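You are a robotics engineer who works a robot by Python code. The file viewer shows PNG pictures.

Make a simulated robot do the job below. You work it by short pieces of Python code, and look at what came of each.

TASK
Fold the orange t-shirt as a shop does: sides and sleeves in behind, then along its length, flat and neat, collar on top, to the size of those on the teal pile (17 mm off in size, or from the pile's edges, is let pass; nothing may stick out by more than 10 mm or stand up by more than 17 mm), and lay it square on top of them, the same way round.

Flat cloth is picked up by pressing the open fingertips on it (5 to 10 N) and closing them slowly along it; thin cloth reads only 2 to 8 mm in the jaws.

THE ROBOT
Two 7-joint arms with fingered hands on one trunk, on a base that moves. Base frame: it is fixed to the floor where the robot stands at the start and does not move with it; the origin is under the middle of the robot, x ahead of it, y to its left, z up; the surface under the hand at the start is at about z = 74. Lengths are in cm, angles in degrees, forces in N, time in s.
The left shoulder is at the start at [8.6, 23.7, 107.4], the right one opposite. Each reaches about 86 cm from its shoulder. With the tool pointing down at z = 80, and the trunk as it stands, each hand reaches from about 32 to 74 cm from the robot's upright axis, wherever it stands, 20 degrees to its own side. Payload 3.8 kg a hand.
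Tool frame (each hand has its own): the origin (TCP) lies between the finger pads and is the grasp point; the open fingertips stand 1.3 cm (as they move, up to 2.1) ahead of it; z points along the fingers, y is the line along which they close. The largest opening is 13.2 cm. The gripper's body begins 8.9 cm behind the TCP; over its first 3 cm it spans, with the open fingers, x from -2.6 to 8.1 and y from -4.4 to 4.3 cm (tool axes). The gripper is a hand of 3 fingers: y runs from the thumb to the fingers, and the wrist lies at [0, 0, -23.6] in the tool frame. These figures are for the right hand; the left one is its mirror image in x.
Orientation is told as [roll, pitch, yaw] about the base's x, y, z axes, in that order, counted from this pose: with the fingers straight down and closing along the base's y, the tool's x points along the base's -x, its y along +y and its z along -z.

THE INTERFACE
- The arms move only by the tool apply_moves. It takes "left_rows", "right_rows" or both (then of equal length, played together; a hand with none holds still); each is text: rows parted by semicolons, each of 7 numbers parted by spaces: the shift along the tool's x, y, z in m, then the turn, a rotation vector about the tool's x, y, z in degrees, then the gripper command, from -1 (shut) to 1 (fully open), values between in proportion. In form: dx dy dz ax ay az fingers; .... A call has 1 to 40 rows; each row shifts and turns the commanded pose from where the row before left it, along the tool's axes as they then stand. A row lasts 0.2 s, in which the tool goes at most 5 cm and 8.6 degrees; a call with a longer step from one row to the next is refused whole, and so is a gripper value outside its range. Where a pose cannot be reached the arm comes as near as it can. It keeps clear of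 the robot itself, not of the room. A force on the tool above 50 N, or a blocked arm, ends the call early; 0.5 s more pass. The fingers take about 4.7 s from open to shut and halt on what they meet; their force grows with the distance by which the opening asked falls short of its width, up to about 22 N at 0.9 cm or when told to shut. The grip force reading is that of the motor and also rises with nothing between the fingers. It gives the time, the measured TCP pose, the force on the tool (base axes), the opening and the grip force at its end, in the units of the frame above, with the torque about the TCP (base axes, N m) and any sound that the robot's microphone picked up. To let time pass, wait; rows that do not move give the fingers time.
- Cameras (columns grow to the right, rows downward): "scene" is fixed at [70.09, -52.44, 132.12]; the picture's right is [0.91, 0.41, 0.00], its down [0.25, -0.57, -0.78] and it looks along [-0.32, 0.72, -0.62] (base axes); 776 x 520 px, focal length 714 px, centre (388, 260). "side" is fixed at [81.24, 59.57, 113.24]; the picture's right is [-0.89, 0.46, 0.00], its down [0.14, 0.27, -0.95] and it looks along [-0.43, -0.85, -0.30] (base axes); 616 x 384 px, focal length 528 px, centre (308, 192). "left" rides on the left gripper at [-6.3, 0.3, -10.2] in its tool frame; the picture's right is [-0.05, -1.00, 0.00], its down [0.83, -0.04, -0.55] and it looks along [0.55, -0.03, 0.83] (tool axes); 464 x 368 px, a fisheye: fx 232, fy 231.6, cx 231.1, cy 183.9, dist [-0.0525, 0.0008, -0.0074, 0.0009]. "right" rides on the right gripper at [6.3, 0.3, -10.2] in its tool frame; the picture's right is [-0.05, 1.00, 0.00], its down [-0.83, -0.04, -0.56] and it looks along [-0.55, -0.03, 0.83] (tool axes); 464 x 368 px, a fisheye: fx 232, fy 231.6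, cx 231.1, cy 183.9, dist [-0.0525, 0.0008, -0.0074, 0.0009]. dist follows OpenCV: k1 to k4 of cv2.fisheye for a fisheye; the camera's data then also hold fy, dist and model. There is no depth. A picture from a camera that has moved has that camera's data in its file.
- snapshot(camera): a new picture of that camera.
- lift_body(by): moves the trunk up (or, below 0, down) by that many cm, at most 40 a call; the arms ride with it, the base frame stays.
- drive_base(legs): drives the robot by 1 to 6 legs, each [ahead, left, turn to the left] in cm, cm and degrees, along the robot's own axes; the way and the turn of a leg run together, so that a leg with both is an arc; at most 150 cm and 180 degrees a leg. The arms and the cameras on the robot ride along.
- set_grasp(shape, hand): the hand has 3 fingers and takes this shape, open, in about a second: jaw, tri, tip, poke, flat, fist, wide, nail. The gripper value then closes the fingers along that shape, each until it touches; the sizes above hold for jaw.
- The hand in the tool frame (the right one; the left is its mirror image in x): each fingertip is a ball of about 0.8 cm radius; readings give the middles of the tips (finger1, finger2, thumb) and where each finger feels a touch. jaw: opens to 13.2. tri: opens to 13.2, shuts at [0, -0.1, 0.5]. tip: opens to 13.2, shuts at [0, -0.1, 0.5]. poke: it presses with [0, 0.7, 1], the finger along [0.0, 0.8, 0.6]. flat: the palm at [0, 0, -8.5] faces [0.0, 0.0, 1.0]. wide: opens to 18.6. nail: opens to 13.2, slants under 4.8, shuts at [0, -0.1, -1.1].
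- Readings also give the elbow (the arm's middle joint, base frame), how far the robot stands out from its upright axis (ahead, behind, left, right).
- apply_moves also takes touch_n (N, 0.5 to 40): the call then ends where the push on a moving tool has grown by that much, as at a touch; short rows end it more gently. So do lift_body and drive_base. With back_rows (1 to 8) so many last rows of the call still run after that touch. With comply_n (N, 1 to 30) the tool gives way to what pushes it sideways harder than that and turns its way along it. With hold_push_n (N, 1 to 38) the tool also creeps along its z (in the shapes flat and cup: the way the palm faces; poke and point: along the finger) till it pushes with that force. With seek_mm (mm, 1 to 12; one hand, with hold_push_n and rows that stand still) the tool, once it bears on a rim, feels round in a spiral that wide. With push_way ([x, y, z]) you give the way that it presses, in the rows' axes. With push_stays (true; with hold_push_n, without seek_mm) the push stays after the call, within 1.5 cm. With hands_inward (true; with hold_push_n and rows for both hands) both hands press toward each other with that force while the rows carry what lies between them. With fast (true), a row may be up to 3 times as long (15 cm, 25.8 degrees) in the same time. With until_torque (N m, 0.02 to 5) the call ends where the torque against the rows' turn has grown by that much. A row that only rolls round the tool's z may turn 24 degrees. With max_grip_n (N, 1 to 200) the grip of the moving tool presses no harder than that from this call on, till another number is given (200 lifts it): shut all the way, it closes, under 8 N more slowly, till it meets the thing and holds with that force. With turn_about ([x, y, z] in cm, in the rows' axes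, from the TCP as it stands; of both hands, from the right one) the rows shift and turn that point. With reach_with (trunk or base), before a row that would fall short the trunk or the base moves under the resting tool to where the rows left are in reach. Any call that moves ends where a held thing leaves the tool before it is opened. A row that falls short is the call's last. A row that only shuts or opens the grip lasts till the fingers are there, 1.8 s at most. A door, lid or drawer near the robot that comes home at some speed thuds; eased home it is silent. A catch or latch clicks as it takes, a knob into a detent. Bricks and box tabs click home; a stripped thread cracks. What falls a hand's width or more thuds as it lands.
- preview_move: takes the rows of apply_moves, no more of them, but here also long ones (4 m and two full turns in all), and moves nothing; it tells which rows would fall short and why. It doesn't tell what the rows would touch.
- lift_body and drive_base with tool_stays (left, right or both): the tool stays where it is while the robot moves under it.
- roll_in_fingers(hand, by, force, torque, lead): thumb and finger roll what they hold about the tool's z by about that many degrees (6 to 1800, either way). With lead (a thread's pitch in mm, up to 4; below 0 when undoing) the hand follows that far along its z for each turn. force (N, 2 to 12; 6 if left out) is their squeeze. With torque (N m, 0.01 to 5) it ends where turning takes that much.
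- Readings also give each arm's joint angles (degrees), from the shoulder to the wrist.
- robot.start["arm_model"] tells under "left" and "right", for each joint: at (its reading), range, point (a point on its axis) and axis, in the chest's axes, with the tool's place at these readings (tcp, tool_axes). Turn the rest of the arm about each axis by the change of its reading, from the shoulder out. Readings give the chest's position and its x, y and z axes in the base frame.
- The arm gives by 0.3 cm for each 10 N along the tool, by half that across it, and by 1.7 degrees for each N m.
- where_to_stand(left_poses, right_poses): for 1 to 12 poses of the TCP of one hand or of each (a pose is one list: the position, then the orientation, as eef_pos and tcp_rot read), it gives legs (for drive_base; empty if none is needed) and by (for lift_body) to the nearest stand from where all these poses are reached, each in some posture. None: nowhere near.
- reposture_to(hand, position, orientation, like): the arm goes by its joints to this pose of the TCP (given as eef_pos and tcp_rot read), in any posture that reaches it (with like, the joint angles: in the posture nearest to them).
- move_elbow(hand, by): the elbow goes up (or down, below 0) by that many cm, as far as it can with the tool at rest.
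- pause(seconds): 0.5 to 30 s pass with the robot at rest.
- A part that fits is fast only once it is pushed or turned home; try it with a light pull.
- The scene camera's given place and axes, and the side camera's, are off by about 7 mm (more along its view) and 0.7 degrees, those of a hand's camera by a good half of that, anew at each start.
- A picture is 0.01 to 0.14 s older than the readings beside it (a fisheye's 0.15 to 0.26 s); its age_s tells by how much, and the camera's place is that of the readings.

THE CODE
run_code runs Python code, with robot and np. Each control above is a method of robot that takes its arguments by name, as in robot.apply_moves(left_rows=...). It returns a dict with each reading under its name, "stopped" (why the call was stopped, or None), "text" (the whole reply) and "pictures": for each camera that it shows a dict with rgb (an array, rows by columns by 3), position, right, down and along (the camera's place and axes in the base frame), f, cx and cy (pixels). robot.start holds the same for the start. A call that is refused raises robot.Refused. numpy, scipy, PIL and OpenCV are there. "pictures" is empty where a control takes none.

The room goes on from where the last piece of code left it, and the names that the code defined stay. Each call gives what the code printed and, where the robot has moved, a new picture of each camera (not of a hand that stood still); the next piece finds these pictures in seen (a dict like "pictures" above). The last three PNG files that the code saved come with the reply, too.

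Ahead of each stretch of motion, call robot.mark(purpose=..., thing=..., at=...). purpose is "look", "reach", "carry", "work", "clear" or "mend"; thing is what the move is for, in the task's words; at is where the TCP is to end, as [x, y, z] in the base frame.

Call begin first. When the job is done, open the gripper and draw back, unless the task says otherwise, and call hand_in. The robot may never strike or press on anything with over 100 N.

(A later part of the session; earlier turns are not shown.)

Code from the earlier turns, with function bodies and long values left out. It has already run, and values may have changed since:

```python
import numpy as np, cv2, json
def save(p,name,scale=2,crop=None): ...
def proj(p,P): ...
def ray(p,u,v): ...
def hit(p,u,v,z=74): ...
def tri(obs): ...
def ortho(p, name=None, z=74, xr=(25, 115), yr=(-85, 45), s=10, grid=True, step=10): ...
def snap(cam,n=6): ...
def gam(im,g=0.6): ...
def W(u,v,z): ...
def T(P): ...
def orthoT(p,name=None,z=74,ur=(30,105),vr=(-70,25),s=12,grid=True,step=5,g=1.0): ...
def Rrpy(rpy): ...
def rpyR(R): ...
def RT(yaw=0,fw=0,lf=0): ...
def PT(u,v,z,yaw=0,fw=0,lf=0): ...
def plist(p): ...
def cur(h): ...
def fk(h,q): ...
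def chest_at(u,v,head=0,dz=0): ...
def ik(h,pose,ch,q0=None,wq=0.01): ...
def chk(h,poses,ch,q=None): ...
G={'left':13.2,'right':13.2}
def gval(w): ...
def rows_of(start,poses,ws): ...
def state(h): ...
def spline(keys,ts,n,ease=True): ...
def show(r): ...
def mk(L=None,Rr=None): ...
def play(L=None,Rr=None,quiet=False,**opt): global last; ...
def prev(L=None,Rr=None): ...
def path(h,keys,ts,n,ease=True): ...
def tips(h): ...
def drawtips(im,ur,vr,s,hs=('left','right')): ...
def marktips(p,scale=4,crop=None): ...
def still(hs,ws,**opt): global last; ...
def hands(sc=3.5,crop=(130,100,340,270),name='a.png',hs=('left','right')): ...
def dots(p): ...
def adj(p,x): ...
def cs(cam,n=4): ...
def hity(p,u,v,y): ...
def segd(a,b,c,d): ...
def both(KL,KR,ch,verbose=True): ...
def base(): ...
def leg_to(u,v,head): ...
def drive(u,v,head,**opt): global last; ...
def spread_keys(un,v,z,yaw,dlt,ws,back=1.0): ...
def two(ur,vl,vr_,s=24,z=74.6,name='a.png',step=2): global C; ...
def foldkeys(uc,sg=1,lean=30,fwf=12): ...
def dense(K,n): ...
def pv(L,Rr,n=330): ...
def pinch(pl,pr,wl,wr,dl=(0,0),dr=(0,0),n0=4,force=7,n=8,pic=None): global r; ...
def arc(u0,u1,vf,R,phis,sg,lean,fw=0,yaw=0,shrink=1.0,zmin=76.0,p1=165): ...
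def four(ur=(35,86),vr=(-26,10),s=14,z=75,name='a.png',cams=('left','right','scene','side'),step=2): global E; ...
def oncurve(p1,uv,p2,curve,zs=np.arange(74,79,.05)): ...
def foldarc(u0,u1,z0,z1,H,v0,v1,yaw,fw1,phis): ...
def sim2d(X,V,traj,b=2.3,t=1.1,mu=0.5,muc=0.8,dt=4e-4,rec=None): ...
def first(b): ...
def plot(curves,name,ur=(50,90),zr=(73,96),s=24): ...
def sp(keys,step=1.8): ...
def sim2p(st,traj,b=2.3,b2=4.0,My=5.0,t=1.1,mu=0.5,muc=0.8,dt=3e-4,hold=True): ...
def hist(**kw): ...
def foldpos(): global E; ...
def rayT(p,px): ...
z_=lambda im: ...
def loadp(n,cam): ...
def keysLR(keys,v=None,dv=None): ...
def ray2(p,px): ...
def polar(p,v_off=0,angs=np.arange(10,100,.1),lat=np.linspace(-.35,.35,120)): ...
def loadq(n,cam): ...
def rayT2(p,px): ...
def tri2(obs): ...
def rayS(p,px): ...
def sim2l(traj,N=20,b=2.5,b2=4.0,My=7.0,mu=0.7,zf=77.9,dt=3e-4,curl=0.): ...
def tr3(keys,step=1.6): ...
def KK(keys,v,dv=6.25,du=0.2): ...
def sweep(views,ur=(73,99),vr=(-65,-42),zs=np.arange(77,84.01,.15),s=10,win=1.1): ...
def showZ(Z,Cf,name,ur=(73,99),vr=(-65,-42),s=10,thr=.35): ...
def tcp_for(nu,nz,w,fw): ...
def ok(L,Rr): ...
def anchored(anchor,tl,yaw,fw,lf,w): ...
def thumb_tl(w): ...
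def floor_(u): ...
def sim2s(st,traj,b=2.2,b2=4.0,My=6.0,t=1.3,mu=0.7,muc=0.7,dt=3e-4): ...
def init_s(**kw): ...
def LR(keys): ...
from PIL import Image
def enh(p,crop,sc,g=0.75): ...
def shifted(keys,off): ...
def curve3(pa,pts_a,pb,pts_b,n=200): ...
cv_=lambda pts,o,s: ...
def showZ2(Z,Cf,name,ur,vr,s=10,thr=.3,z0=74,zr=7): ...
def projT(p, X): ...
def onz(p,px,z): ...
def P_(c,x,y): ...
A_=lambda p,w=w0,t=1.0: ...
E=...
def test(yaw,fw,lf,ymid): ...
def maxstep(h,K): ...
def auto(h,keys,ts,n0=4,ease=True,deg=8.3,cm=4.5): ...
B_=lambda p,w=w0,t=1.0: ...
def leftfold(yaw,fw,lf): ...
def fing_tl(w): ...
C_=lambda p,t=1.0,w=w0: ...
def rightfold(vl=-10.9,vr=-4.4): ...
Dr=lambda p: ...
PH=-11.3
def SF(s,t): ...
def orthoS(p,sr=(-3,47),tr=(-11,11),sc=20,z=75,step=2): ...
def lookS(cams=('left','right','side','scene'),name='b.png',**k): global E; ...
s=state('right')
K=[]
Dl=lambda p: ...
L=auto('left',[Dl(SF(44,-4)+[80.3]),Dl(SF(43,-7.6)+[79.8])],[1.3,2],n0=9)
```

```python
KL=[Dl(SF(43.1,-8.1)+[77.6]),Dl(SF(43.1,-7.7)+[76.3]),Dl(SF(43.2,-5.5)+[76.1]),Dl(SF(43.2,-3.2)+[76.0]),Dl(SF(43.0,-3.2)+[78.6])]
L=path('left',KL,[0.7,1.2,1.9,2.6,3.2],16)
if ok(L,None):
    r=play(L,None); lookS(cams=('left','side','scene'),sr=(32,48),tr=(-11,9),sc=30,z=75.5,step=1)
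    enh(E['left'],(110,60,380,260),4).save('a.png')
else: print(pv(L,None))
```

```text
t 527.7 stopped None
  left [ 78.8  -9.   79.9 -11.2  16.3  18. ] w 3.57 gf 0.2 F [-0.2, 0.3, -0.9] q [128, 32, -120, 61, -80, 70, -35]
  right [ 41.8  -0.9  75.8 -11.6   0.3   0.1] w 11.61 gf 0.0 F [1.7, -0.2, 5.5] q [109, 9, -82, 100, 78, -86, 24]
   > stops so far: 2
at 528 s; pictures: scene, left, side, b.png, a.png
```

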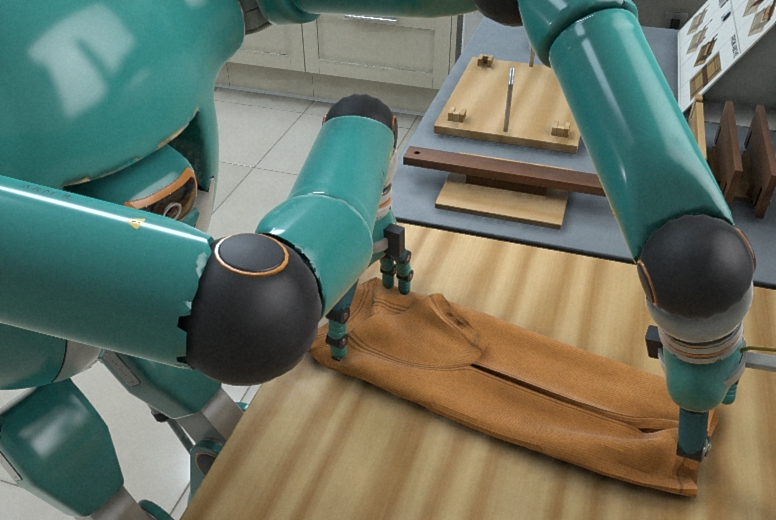

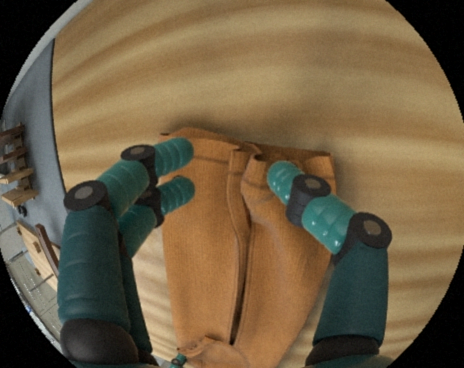

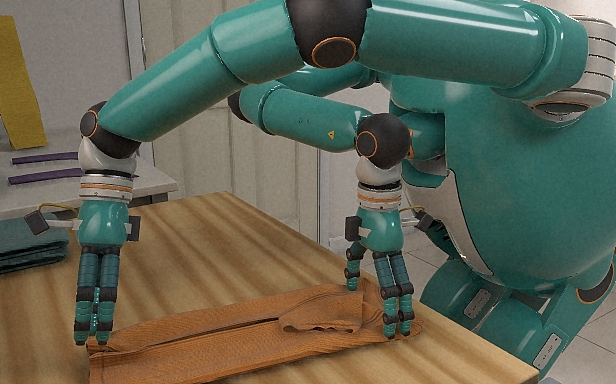

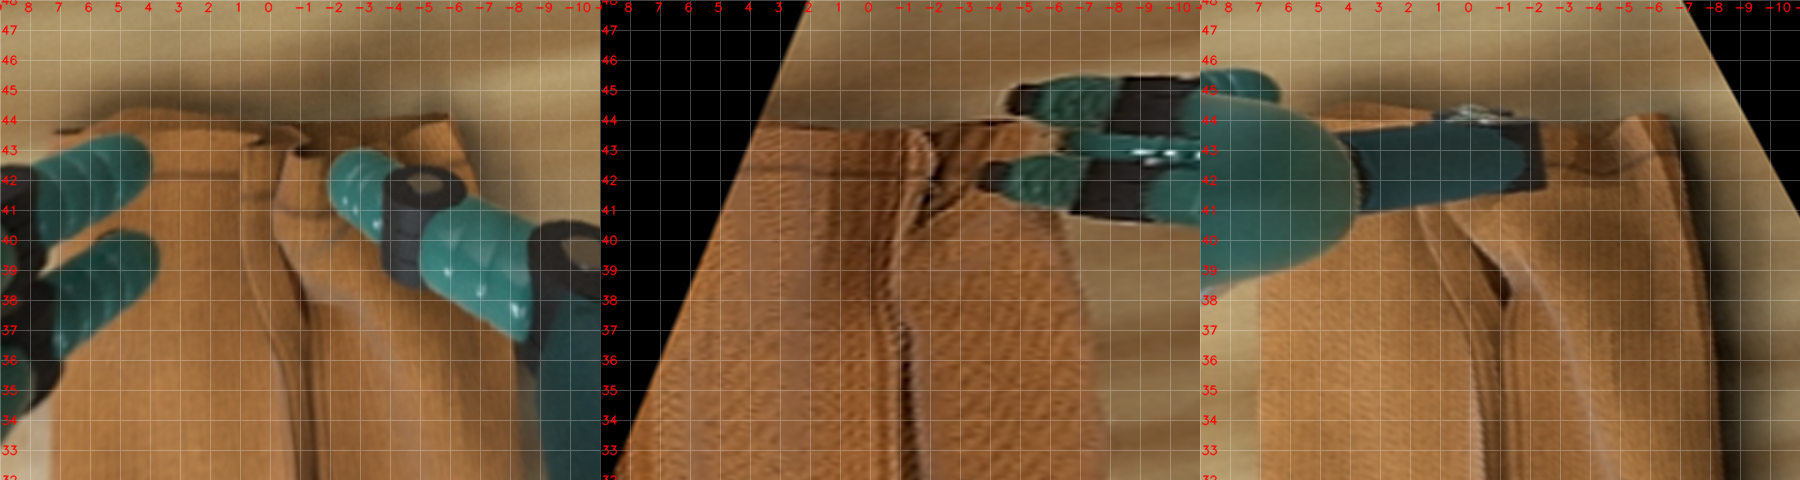

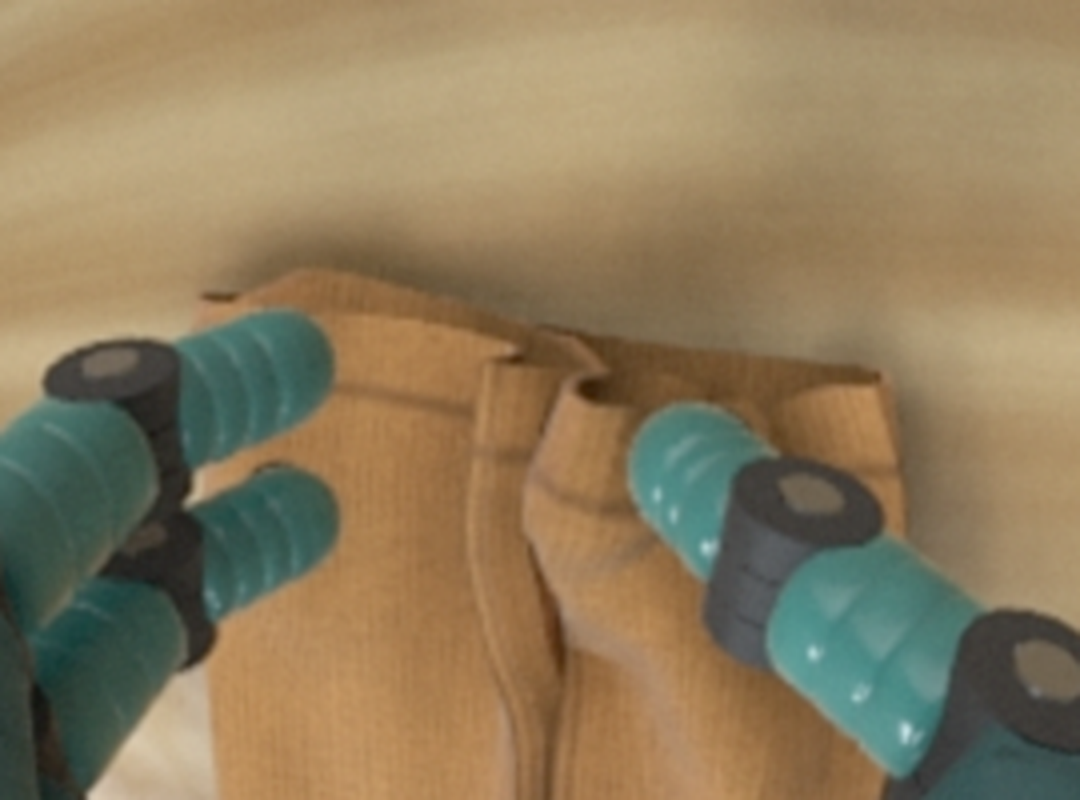

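```python
robot.mark(purpose='work',thing='orange t-shirt side folds',at=[float(x) for x in W(*SF(41,-0.6),75.8)])
KL=[SF(42,-0.2)+[80.2,PH,12,6,6.5],SF(41,0.2)+[79,PH,9,0,7.4],SF(41,0.2)+[76.6,PH,9,0,7.4]]
KR=[SF(6,-0.1)+[79.8,PH,0,0,11.6],SF(20,-0.3)+[80,PH,0,0,10.4],SF(21,-0.3)+[76.6,PH,0,0,10.4]]
ts=[0.8,2.2,3.0]
L=path('left',KL,ts,15);Rr=path('right',KR,ts,15)
L[:,6]=np.minimum(3.7+0.55*np.arange(1,16),7.4); Rr[:,6]=[11.9]*4+[10.4]*11
def spread(wl0,wl1,dl,wr0,wr1,dr,force=5,n=8):
    K={}
    for h,w0_,w1,d in (('left',wl0,wl1,dl),('right',wr0,wr1,dr)):
        if w0_ is None: K[h]=None; continue
        s=state(h); k=[]; dd=np.array(SF(0,d))-np.array(SF(0,0))
        for i in range(1,n+3):
            f=min(1,i/n); q=s.copy(); q[:2]+=dd*f; q[6]=w0_+(w1-w0_)*f; k.append(q)
        K[h]=np.array(k)
    return play(K['left'],K['right'],hold_push_n=force)
if ok(L,Rr):
    r=play(L,Rr)
    r=still(['left','right'],{'left':[7.4]*5,'right':[10.4]*5},hold_push_n=5)
    lookS(sc=18)
else: print(pv(L,Rr))
```

```text
t 531.0 stopped None
  left [ 77.1  -7.6  76.5 -11.2   8.8   0.1] w 7.44 gf 0.0 F [0.1, 0.4, -0.3] q [122, 46, -114, 71, -74, 57, -42]
  right [ 57.5  -4.2  76.4 -11.   -0.1  -0.2] w 10.29 gf 0.1 F [0.5, -0.1, 1.1] q [110, 11, -78, 72, 82, -85, -8]
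   > stops so far: 2
t 532.5 stopped None
  left [ 77.2  -7.7  75.8 -11.1   8.9   0.3] w 7.5 gf 0.0 F [-0.4, 1.0, 4.4] q [121, 45, -114, 70, -74, 56, -42]
  right [ 57.4  -4.2  76.  -11.   -0.1  -0.1] w 10.29 gf 0.1 F [0.6, -0.3, 1.6] q [110, 10, -78, 71, 82, -85, -8]
   > stops so far: 2
at 533 s; pictures: scene, right, left, side, b.png
```

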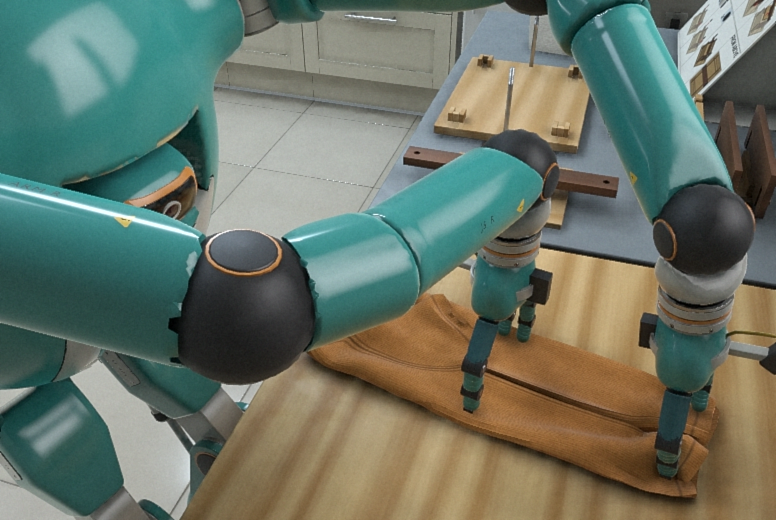

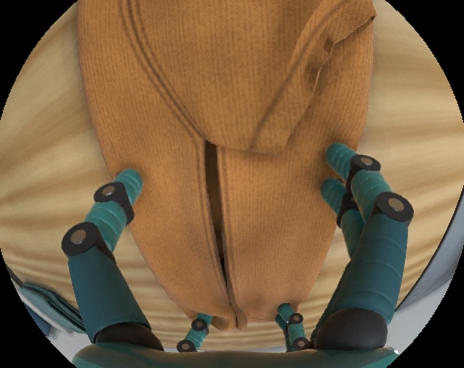

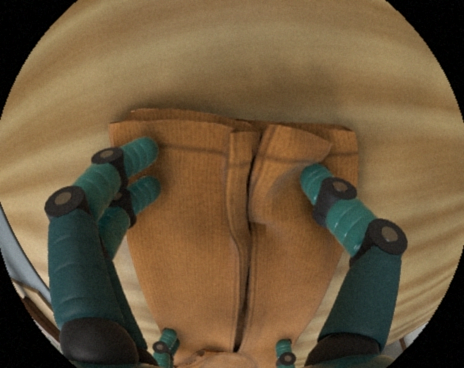

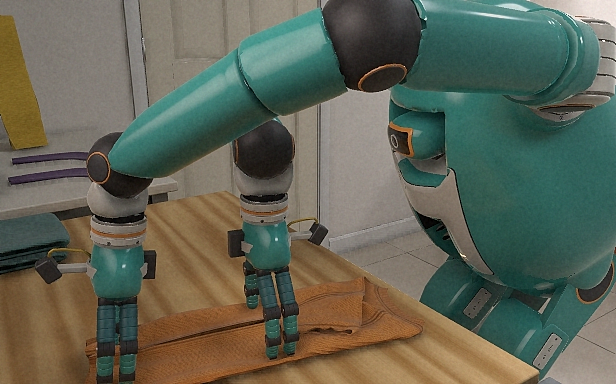

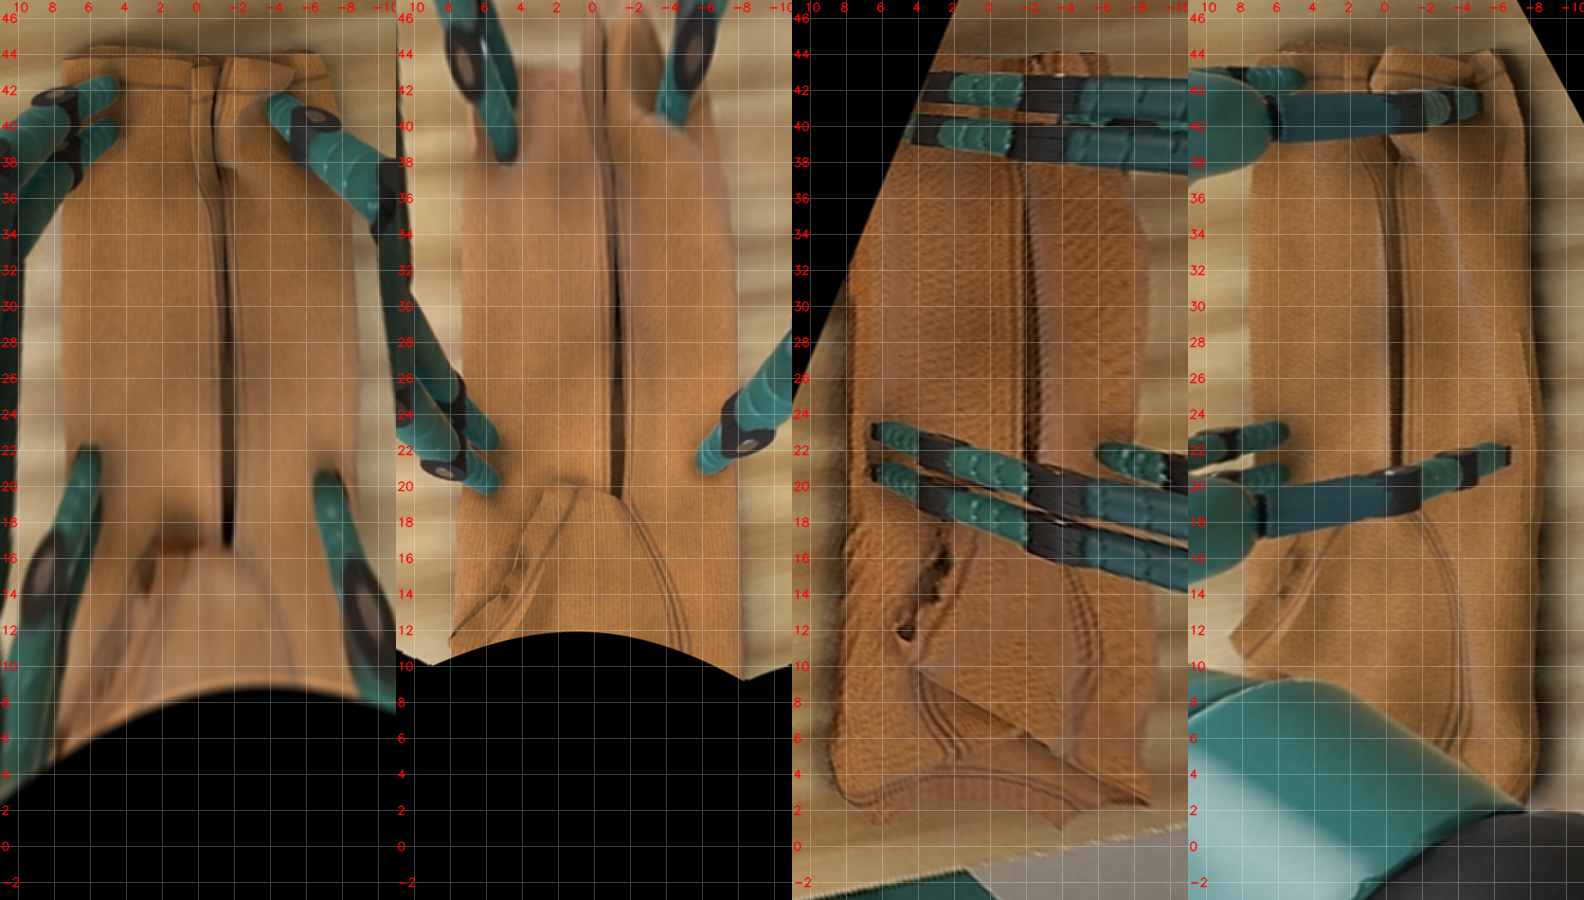

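```python
r=still(['left','right'],{'left':[7.4]*3,'right':[10.4]*3},hold_push_n=5)
r=spread(7.4,10.9,-0.9,10.4,13.0,0.0,force=5,n=7)
lookS(sc=18)
enh(E['left'],(80,60,400,368),3.3).save('a.png')
```

```text
t 533.4 stopped None
  left [ 77.3  -7.7  75.7 -11.1   8.8   0.4] w 7.38 gf 0.1 F [-0.8, 1.3, 4.3] q [121, 45, -114, 69, -74, 56, -42]
  right [ 57.4  -4.2  75.8 -11.   -0.1   0.1] w 10.29 gf 0.1 F [0.9, -0.6, 3.4] q [110, 10, -78, 72, 82, -84, -8]
   > stops so far: 2
t 535.6 stopped None
  left [ 77.2  -8.7  75.7 -11.1   9.   -0.4] w 11.13 gf 11.7 F [-0.2, -0.5, 8.9] q [121, 44, -114, 69, -74, 56, -42]
  right [ 57.4  -4.1  75.5 -11.    0.    0.2] w 13.2 gf 0.1 F [0.9, 0.4, 5.4] q [109, 10, -78, 71, 82, -84, -8]
   > left_touch: [-, -, [0.43, -6.29, 1.5]]
   > stops so far: 2
at 536 s; pictures: scene, right, left, side, b.png, a.png
```

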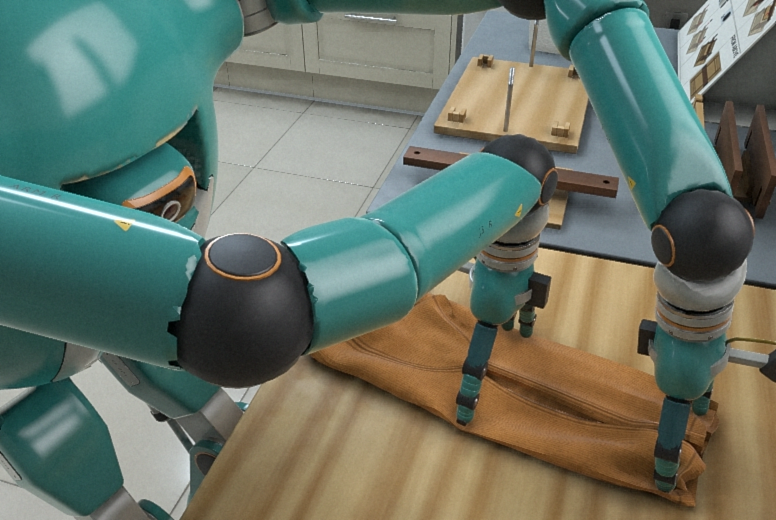

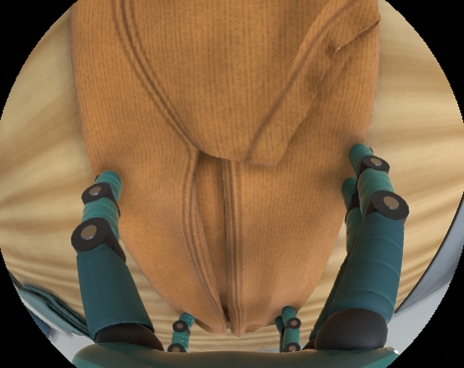

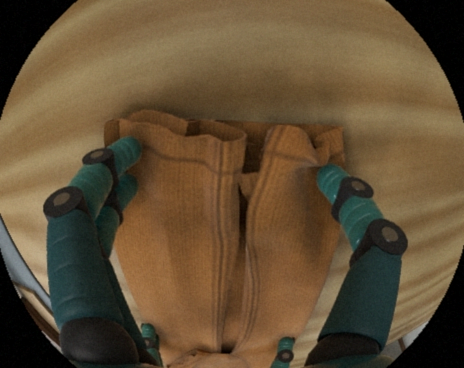

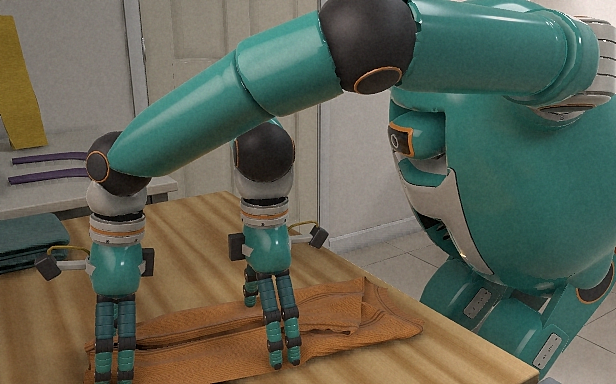

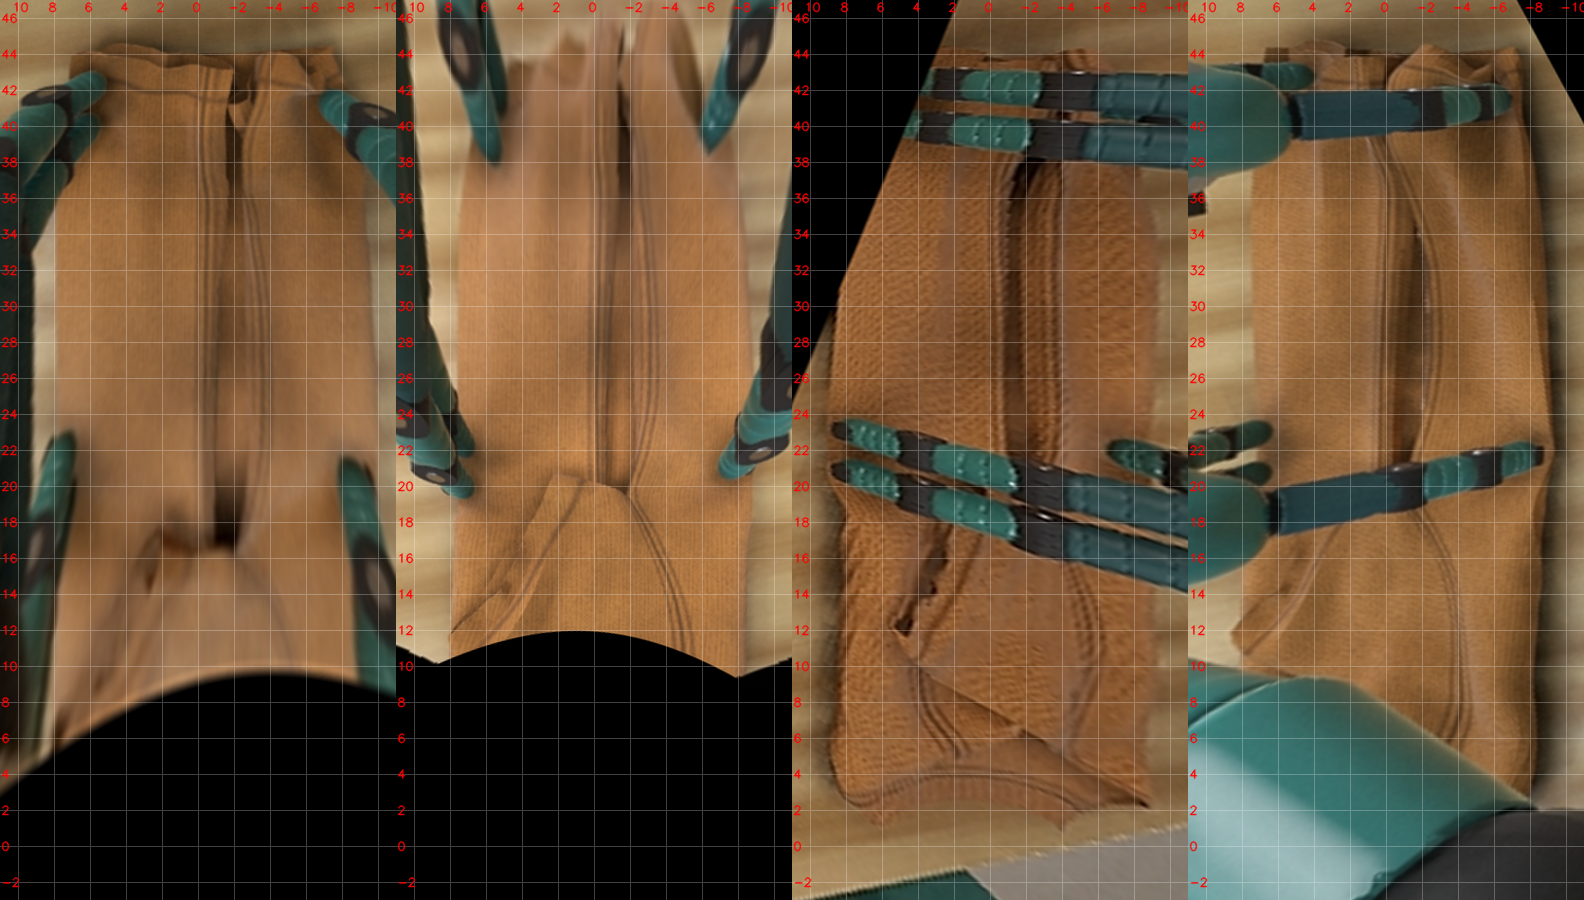

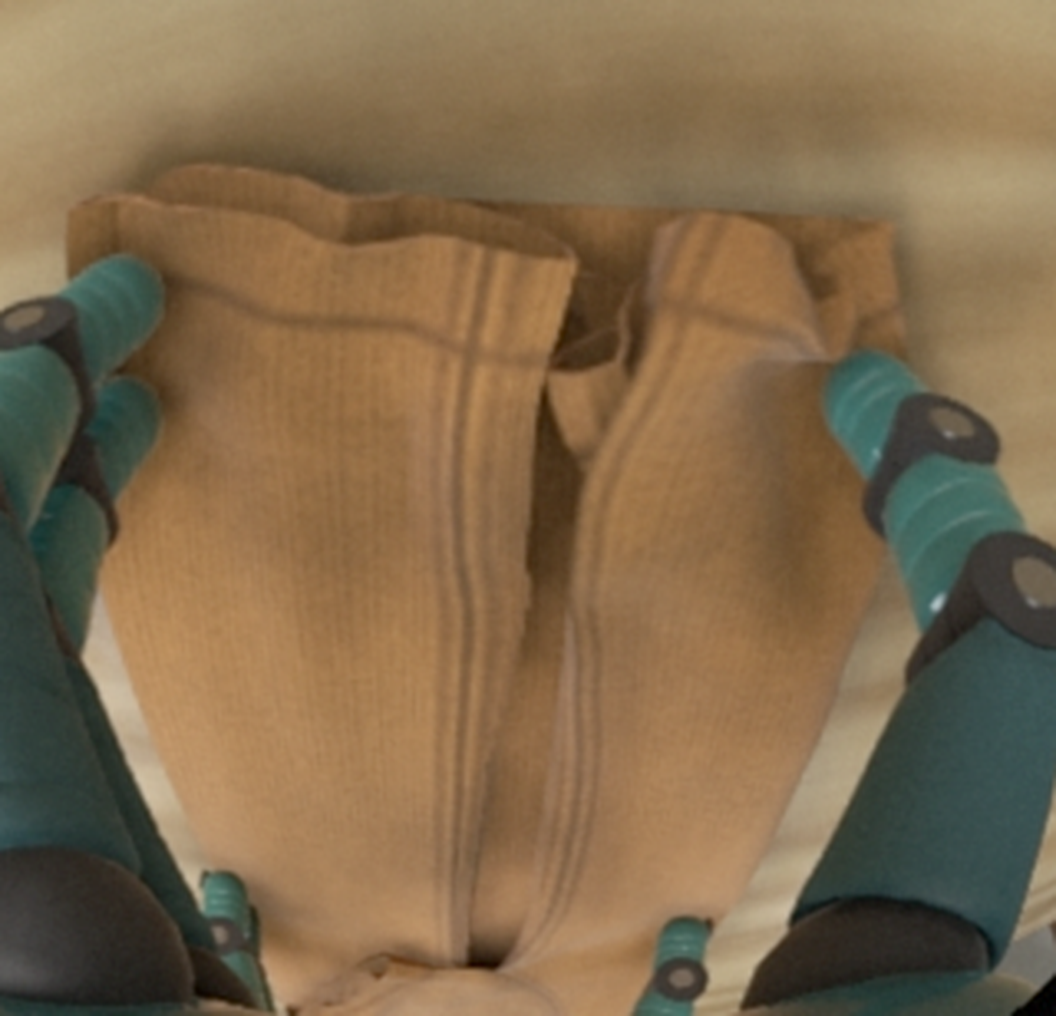

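```python
def dab(pl,pr,wl,wr,force=9,lift=2.6,zl=76.5,zr=76.7,n=12,hold=6):
    K={}
    for h,p,w,z in (('left',pl,wl,zl),('right',pr,wr,zr)):
        if p is None: K[h]=None; continue
        s=state(h); k1=s.copy(); k1[2]=max(s[2],z)+lift*.8; k1[6]=w
        k2=np.array([p[0],p[1],z+lift,p[2],p[3],p[4],w]); k3=k2.copy(); k3[2]=z
        k=path(h,[k1,k2,k3],[0.6,1.6,2.3],n); k[:2,6]=G[h]; k[2:,6]=w; K[h]=k
    if not ok(K['left'],K['right']): print(pv(K['left'],K['right'])); return False
    play(K['left'],K['right'],quiet=True)
    hs=[h for h in K if K[h] is not None]
    still(hs,{'left':[wl]*hold,'right':[wr]*hold},hold_push_n=force); return True
robot.mark(purpose='work',thing='orange t-shirt side folds',at=[float(x) for x in W(*SF(31,-0.6),75.8)])
dab(SF(31.5,-0.6)+[PH,4,0],SF(12.5,-0.3)+[PH,0,0],13.2,13.2,zl=76.3,zr=76.4)
lookS(sc=18)
enh(E['side'],(70,260,440,384),4).save('c.png')
```

```text
t 540.5 stopped None
  left [ 67.6  -6.4  75.4 -11.6   4.   -0.5] w 13.2 gf 0.0 F [-0.9, 1.7, 9.4] q [125, 53, -117, 93, -79, 53, -28]
  right [ 49.1  -2.6  75.7 -11.5  -0.   -0.1] w 13.14 gf 0.0 F [1.0, -1.2, 7.5] q [108, 12, -79, 89, 79, -86, 9]
   > stops so far: 2
at 541 s; pictures: scene, right, left, side, b.png, c.png
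```

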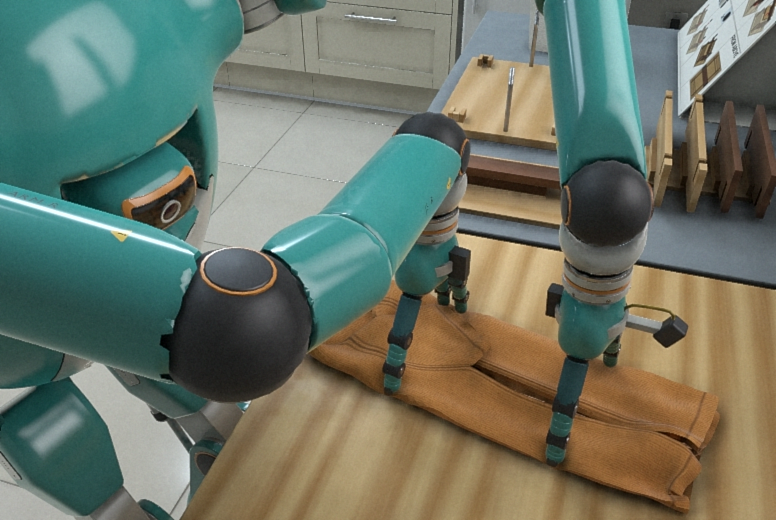

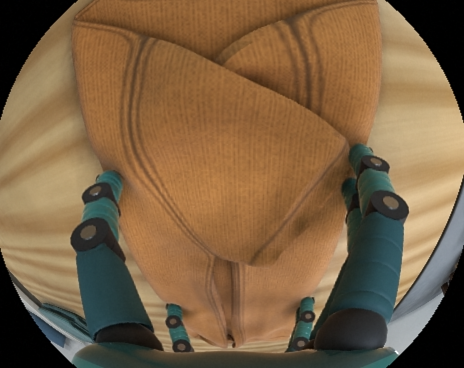

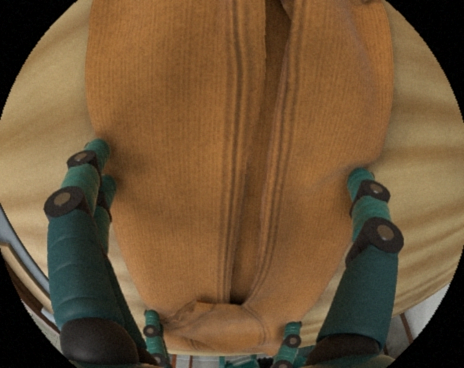

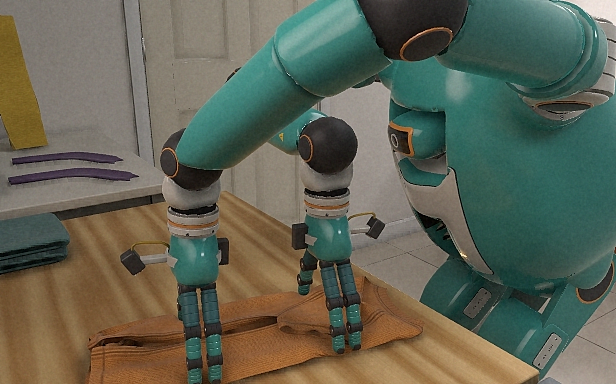

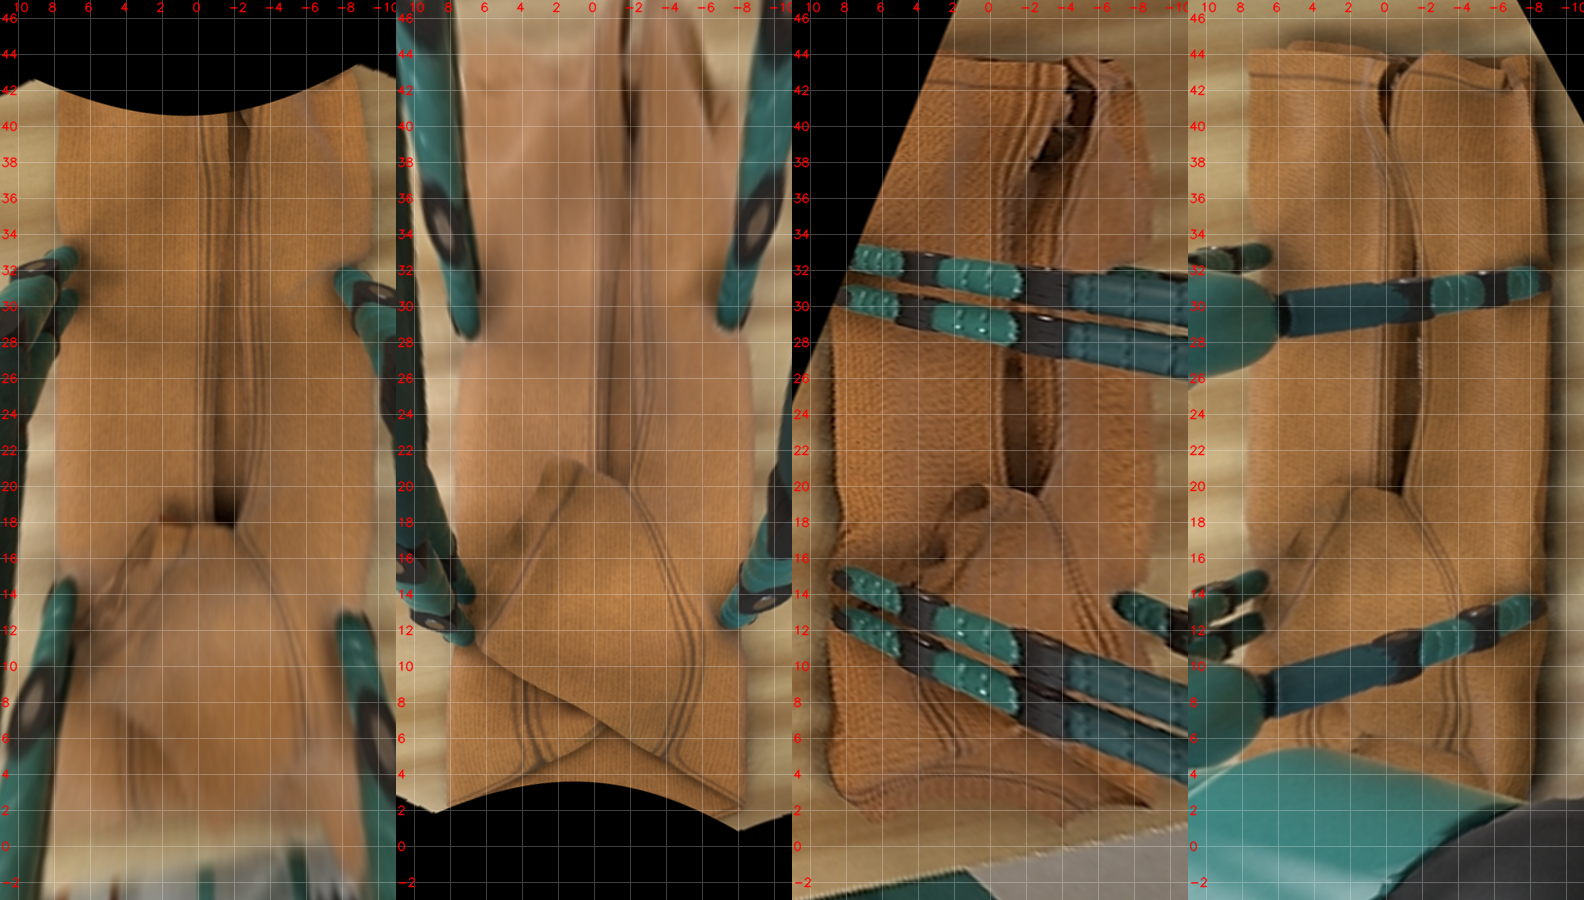

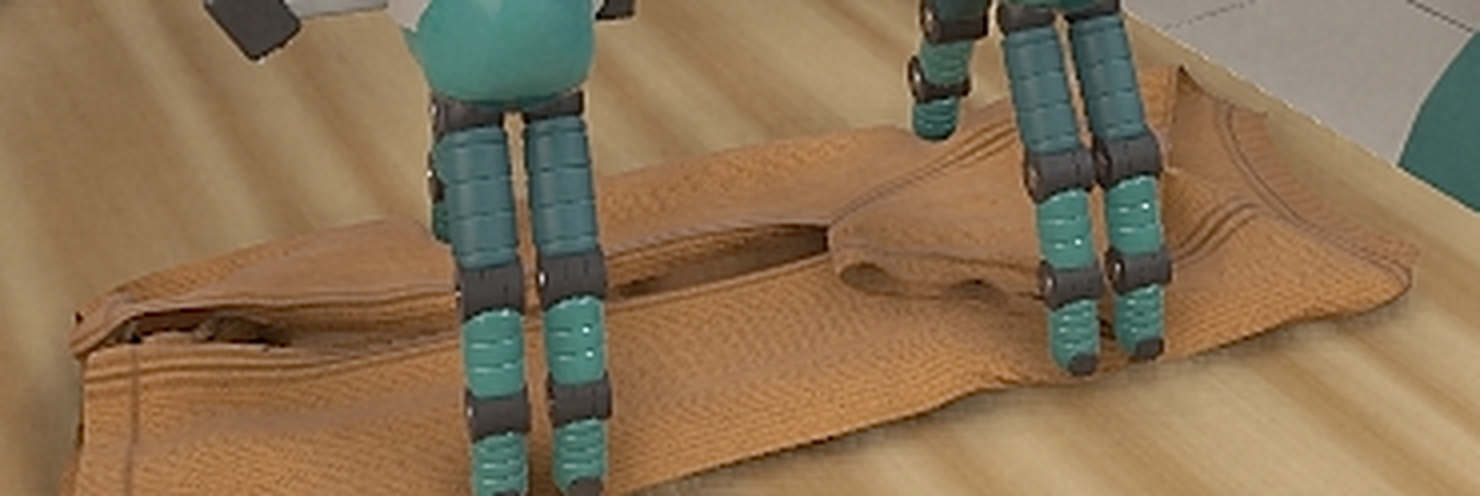

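```python
KL=[SF(31.8,-0.6)+[79.3,PH,4,0,13.2],SF(37,-0.8)+[81.5,PH,7,0,9],SF(41.3,-1.0)+[80.5,PH,9,0,4.6]]
KR=[SF(12.3,-0.3)+[79.3,PH,0,0,13.2],SF(8,-2)+[82.5,PH,0,2,9],SF(4,-5)+[83,PH-10,0,4,4.6]]
ts=[0.7,2.0,3.4]
L=path('left',KL,ts,17);Rr=path('right',KR,ts,17)
if ok(L,Rr):
    r=play(L,Rr); lookS(sc=18)
    enh(E['side'],(70,260,440,384),4).save('c.png')
    enh(E['left'],(100,50,380,368),3.3).save('a.png')
else: print(pv(L,Rr))
```

```text
t 544.5 stopped None
  left [ 77.3  -8.8  80.  -11.1   8.7   0.8] w 4.41 gf 0.1 F [0.2, 0.4, -0.7] q [124, 45, -112, 70, -73, 61, -42]
  right [ 39.9  -5.5  82.7 -20.8  -0.1   3.5] w 4.32 gf 0.2 F [0.6, -0.1, 1.0] q [110, 20, -73, 116, 83, -91, 37]
   > stops so far: 2
at 544 s; pictures: scene, right, left, side, b.png, c.png, a.png
```

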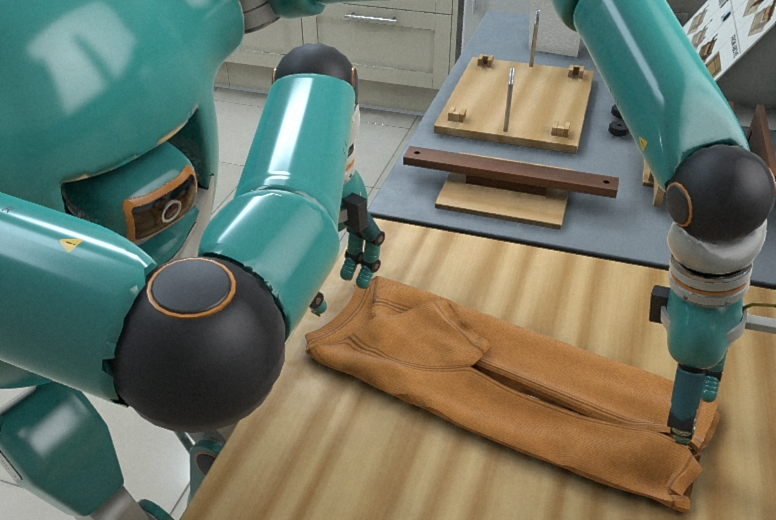

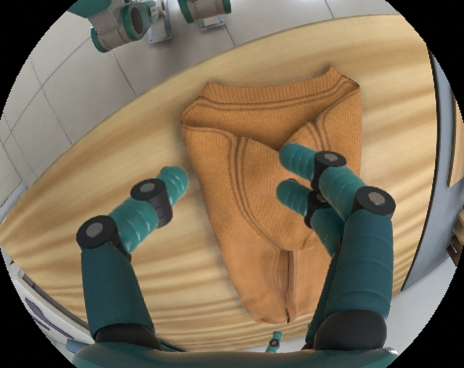

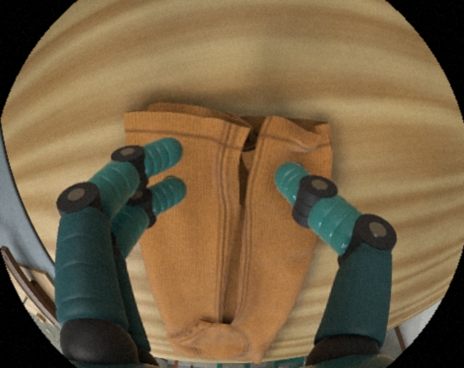

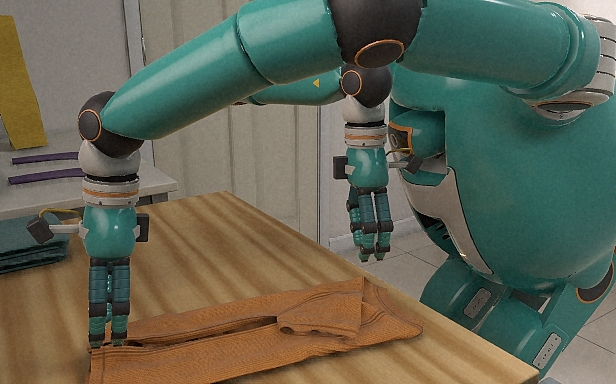

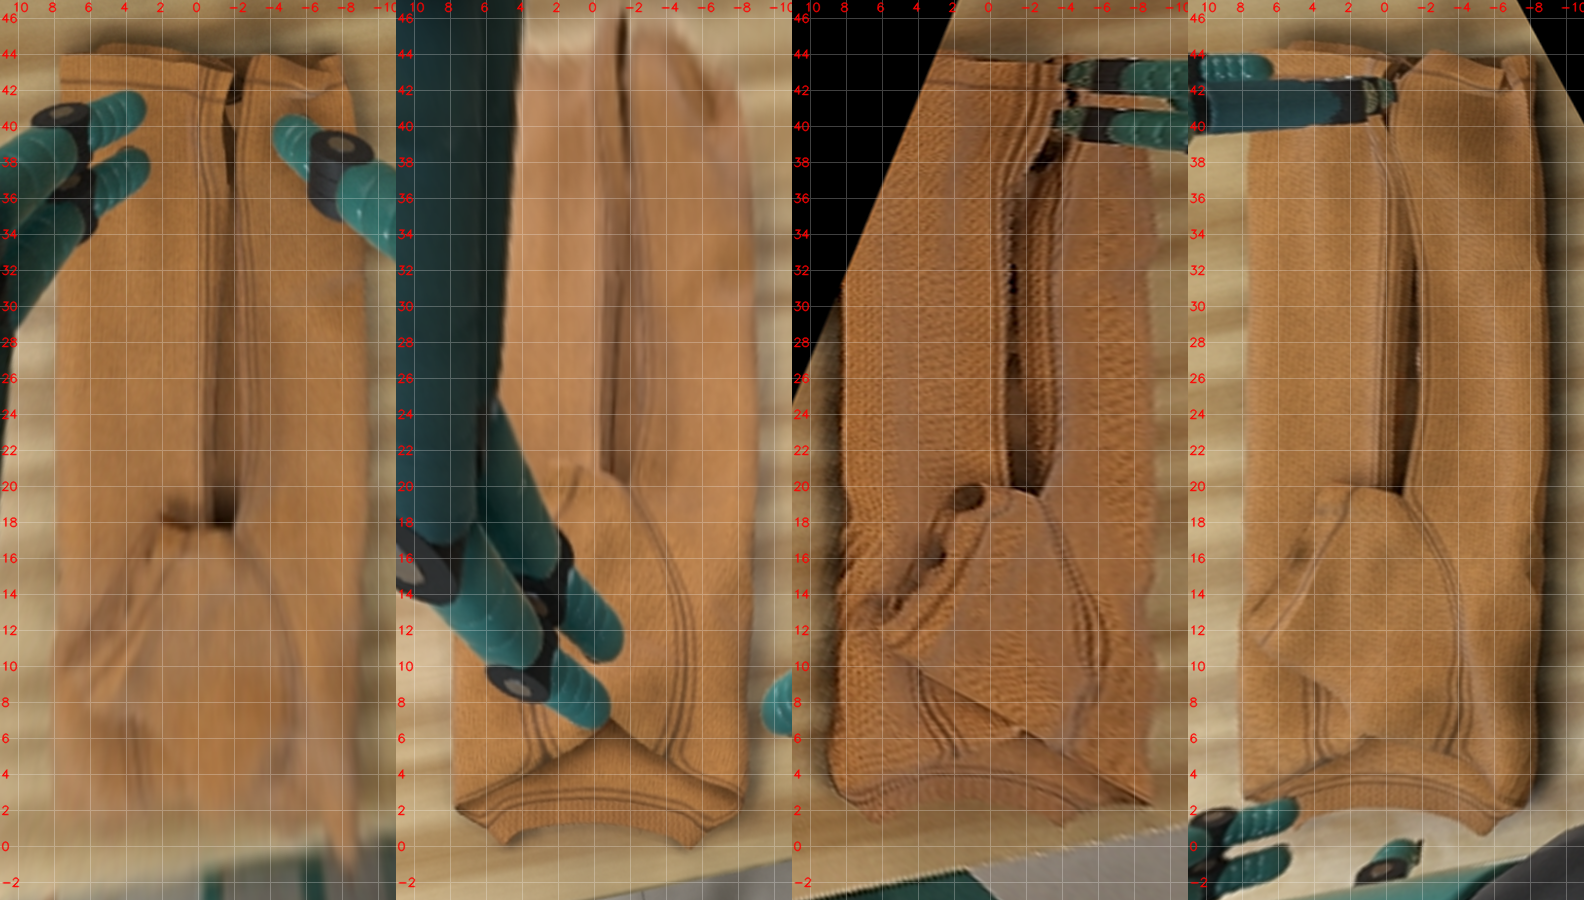

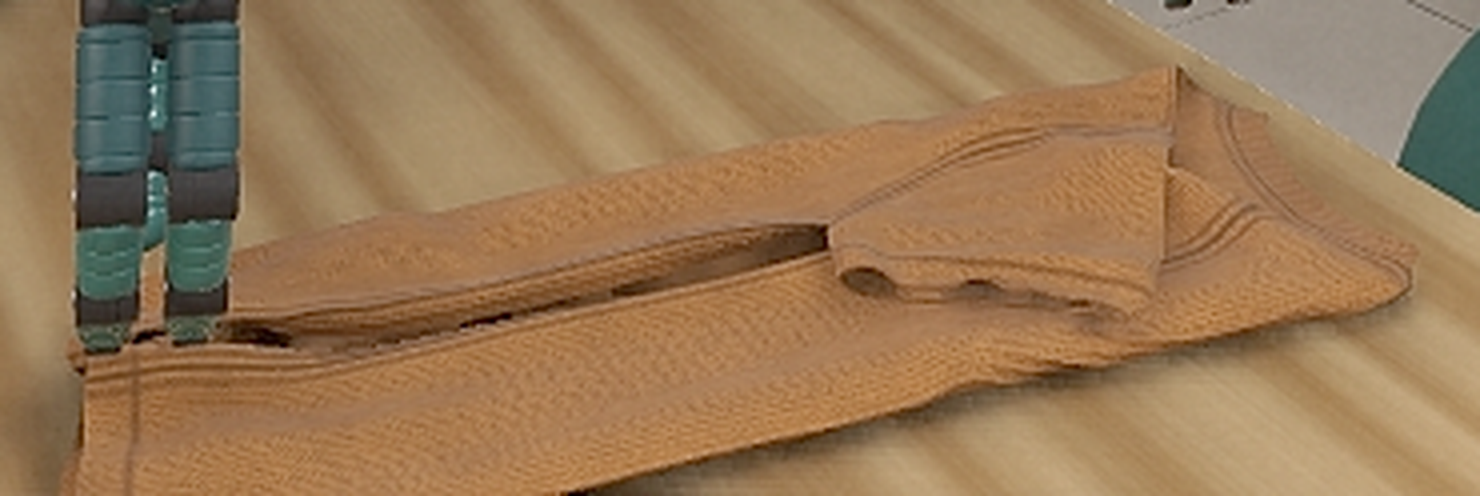

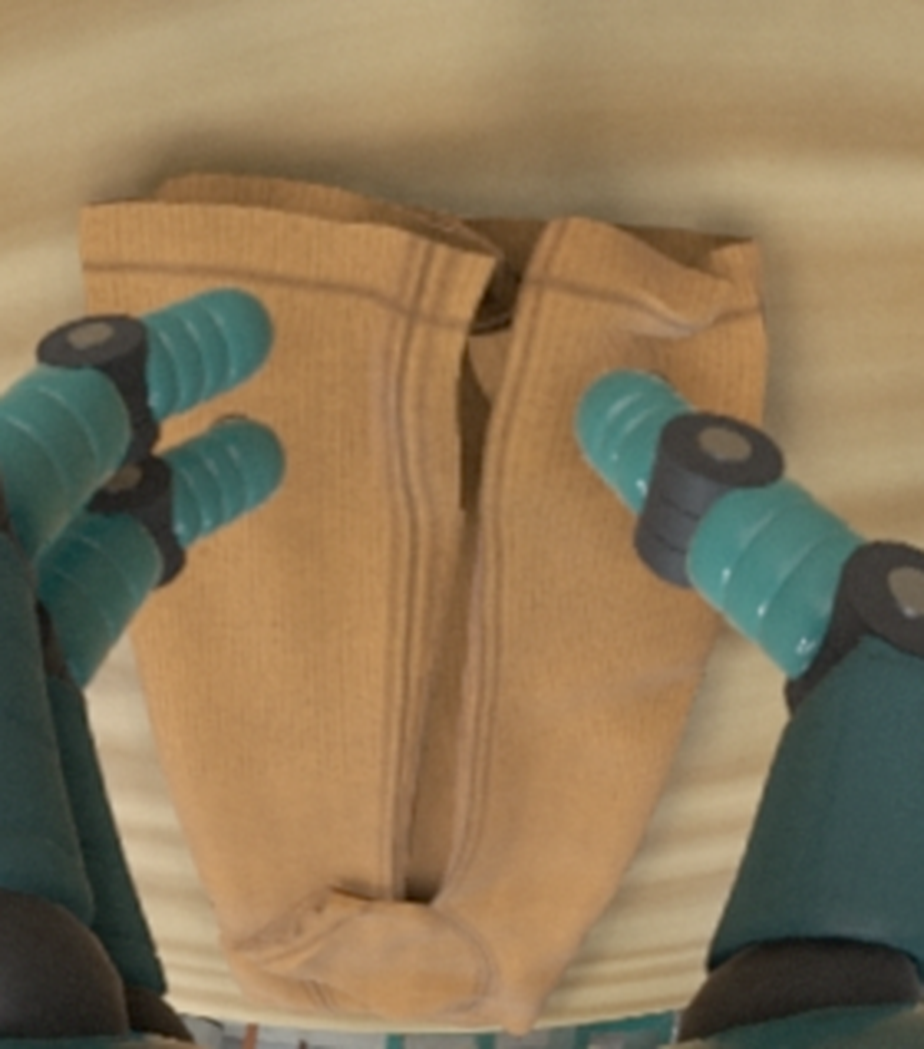

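```python
robot.mark(purpose='work',thing='orange t-shirt hem',at=[float(x) for x in W(*SF(41.3,-1.9),75.8)])
L=path('left',[SF(41.3,-1.8)+[79.6,PH,8,0,2.2],SF(41.3,-1.8)+[76.6,PH,8,0,2.2]],[1,1.9],10); L[:,6]=2.2
r=play(L,None,quiet=True)
r=still(['left'],[2.2]*16,hold_push_n=10)
E1={c:cs(c,3) for c in ['left','side']}
L=path('left',[SF(41.3,-1.8)+[80,PH,8,0,2.2]],[1],4); L[:,6]=2.2
r=play(L,None)
lookS(cams=('left','side','scene'),sr=(26,47),sc=26)
Image.fromarray(np.vstack([np.asarray(enh(E1['side'],(70,300,300,384),6)),np.asarray(enh(E['side'],(70,300,300,384),6))])).save('c.png')
Image.fromarray(np.hstack([np.asarray(enh(E1['left'],(80,70,400,300),2.6)),np.asarray(enh(E['left'],(80,70,400,300),2.6))])).save('a.png')
```

```text
t 550.2 stopped None
  left [ 77.2  -9.7  75.8 -11.1   8.5  -0.1] w 2.19 gf 0.1 F [-2.1, 2.1, 9.9] q [120, 42, -112, 66, -74, 58, -42]
  right [ 39.8  -5.5  82.8 -20.8  -0.1   3.5] w 4.56 gf 0.2 F [0.5, 0.0, 0.8] q [109, 20, -73, 116, 83, -91, 37]
   > stops so far: 2
t 551.4 stopped None
  left [ 77.1  -9.6  79.6 -11.6   7.9   0.2] w 2.1 gf 0.1 F [0.2, 0.0, -1.1] q [123, 44, -110, 68, -73, 62, -43]
  right [ 39.9  -5.5  82.7 -20.8  -0.1   3.5] w 4.56 gf 0.1 F [0.6, 0.0, 1.0] q [110, 20, -73, 116, 83, -91, 37]
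   > stops so far: 2
at 551 s; pictures: scene, left, side, b.png, c.png, a.png
```

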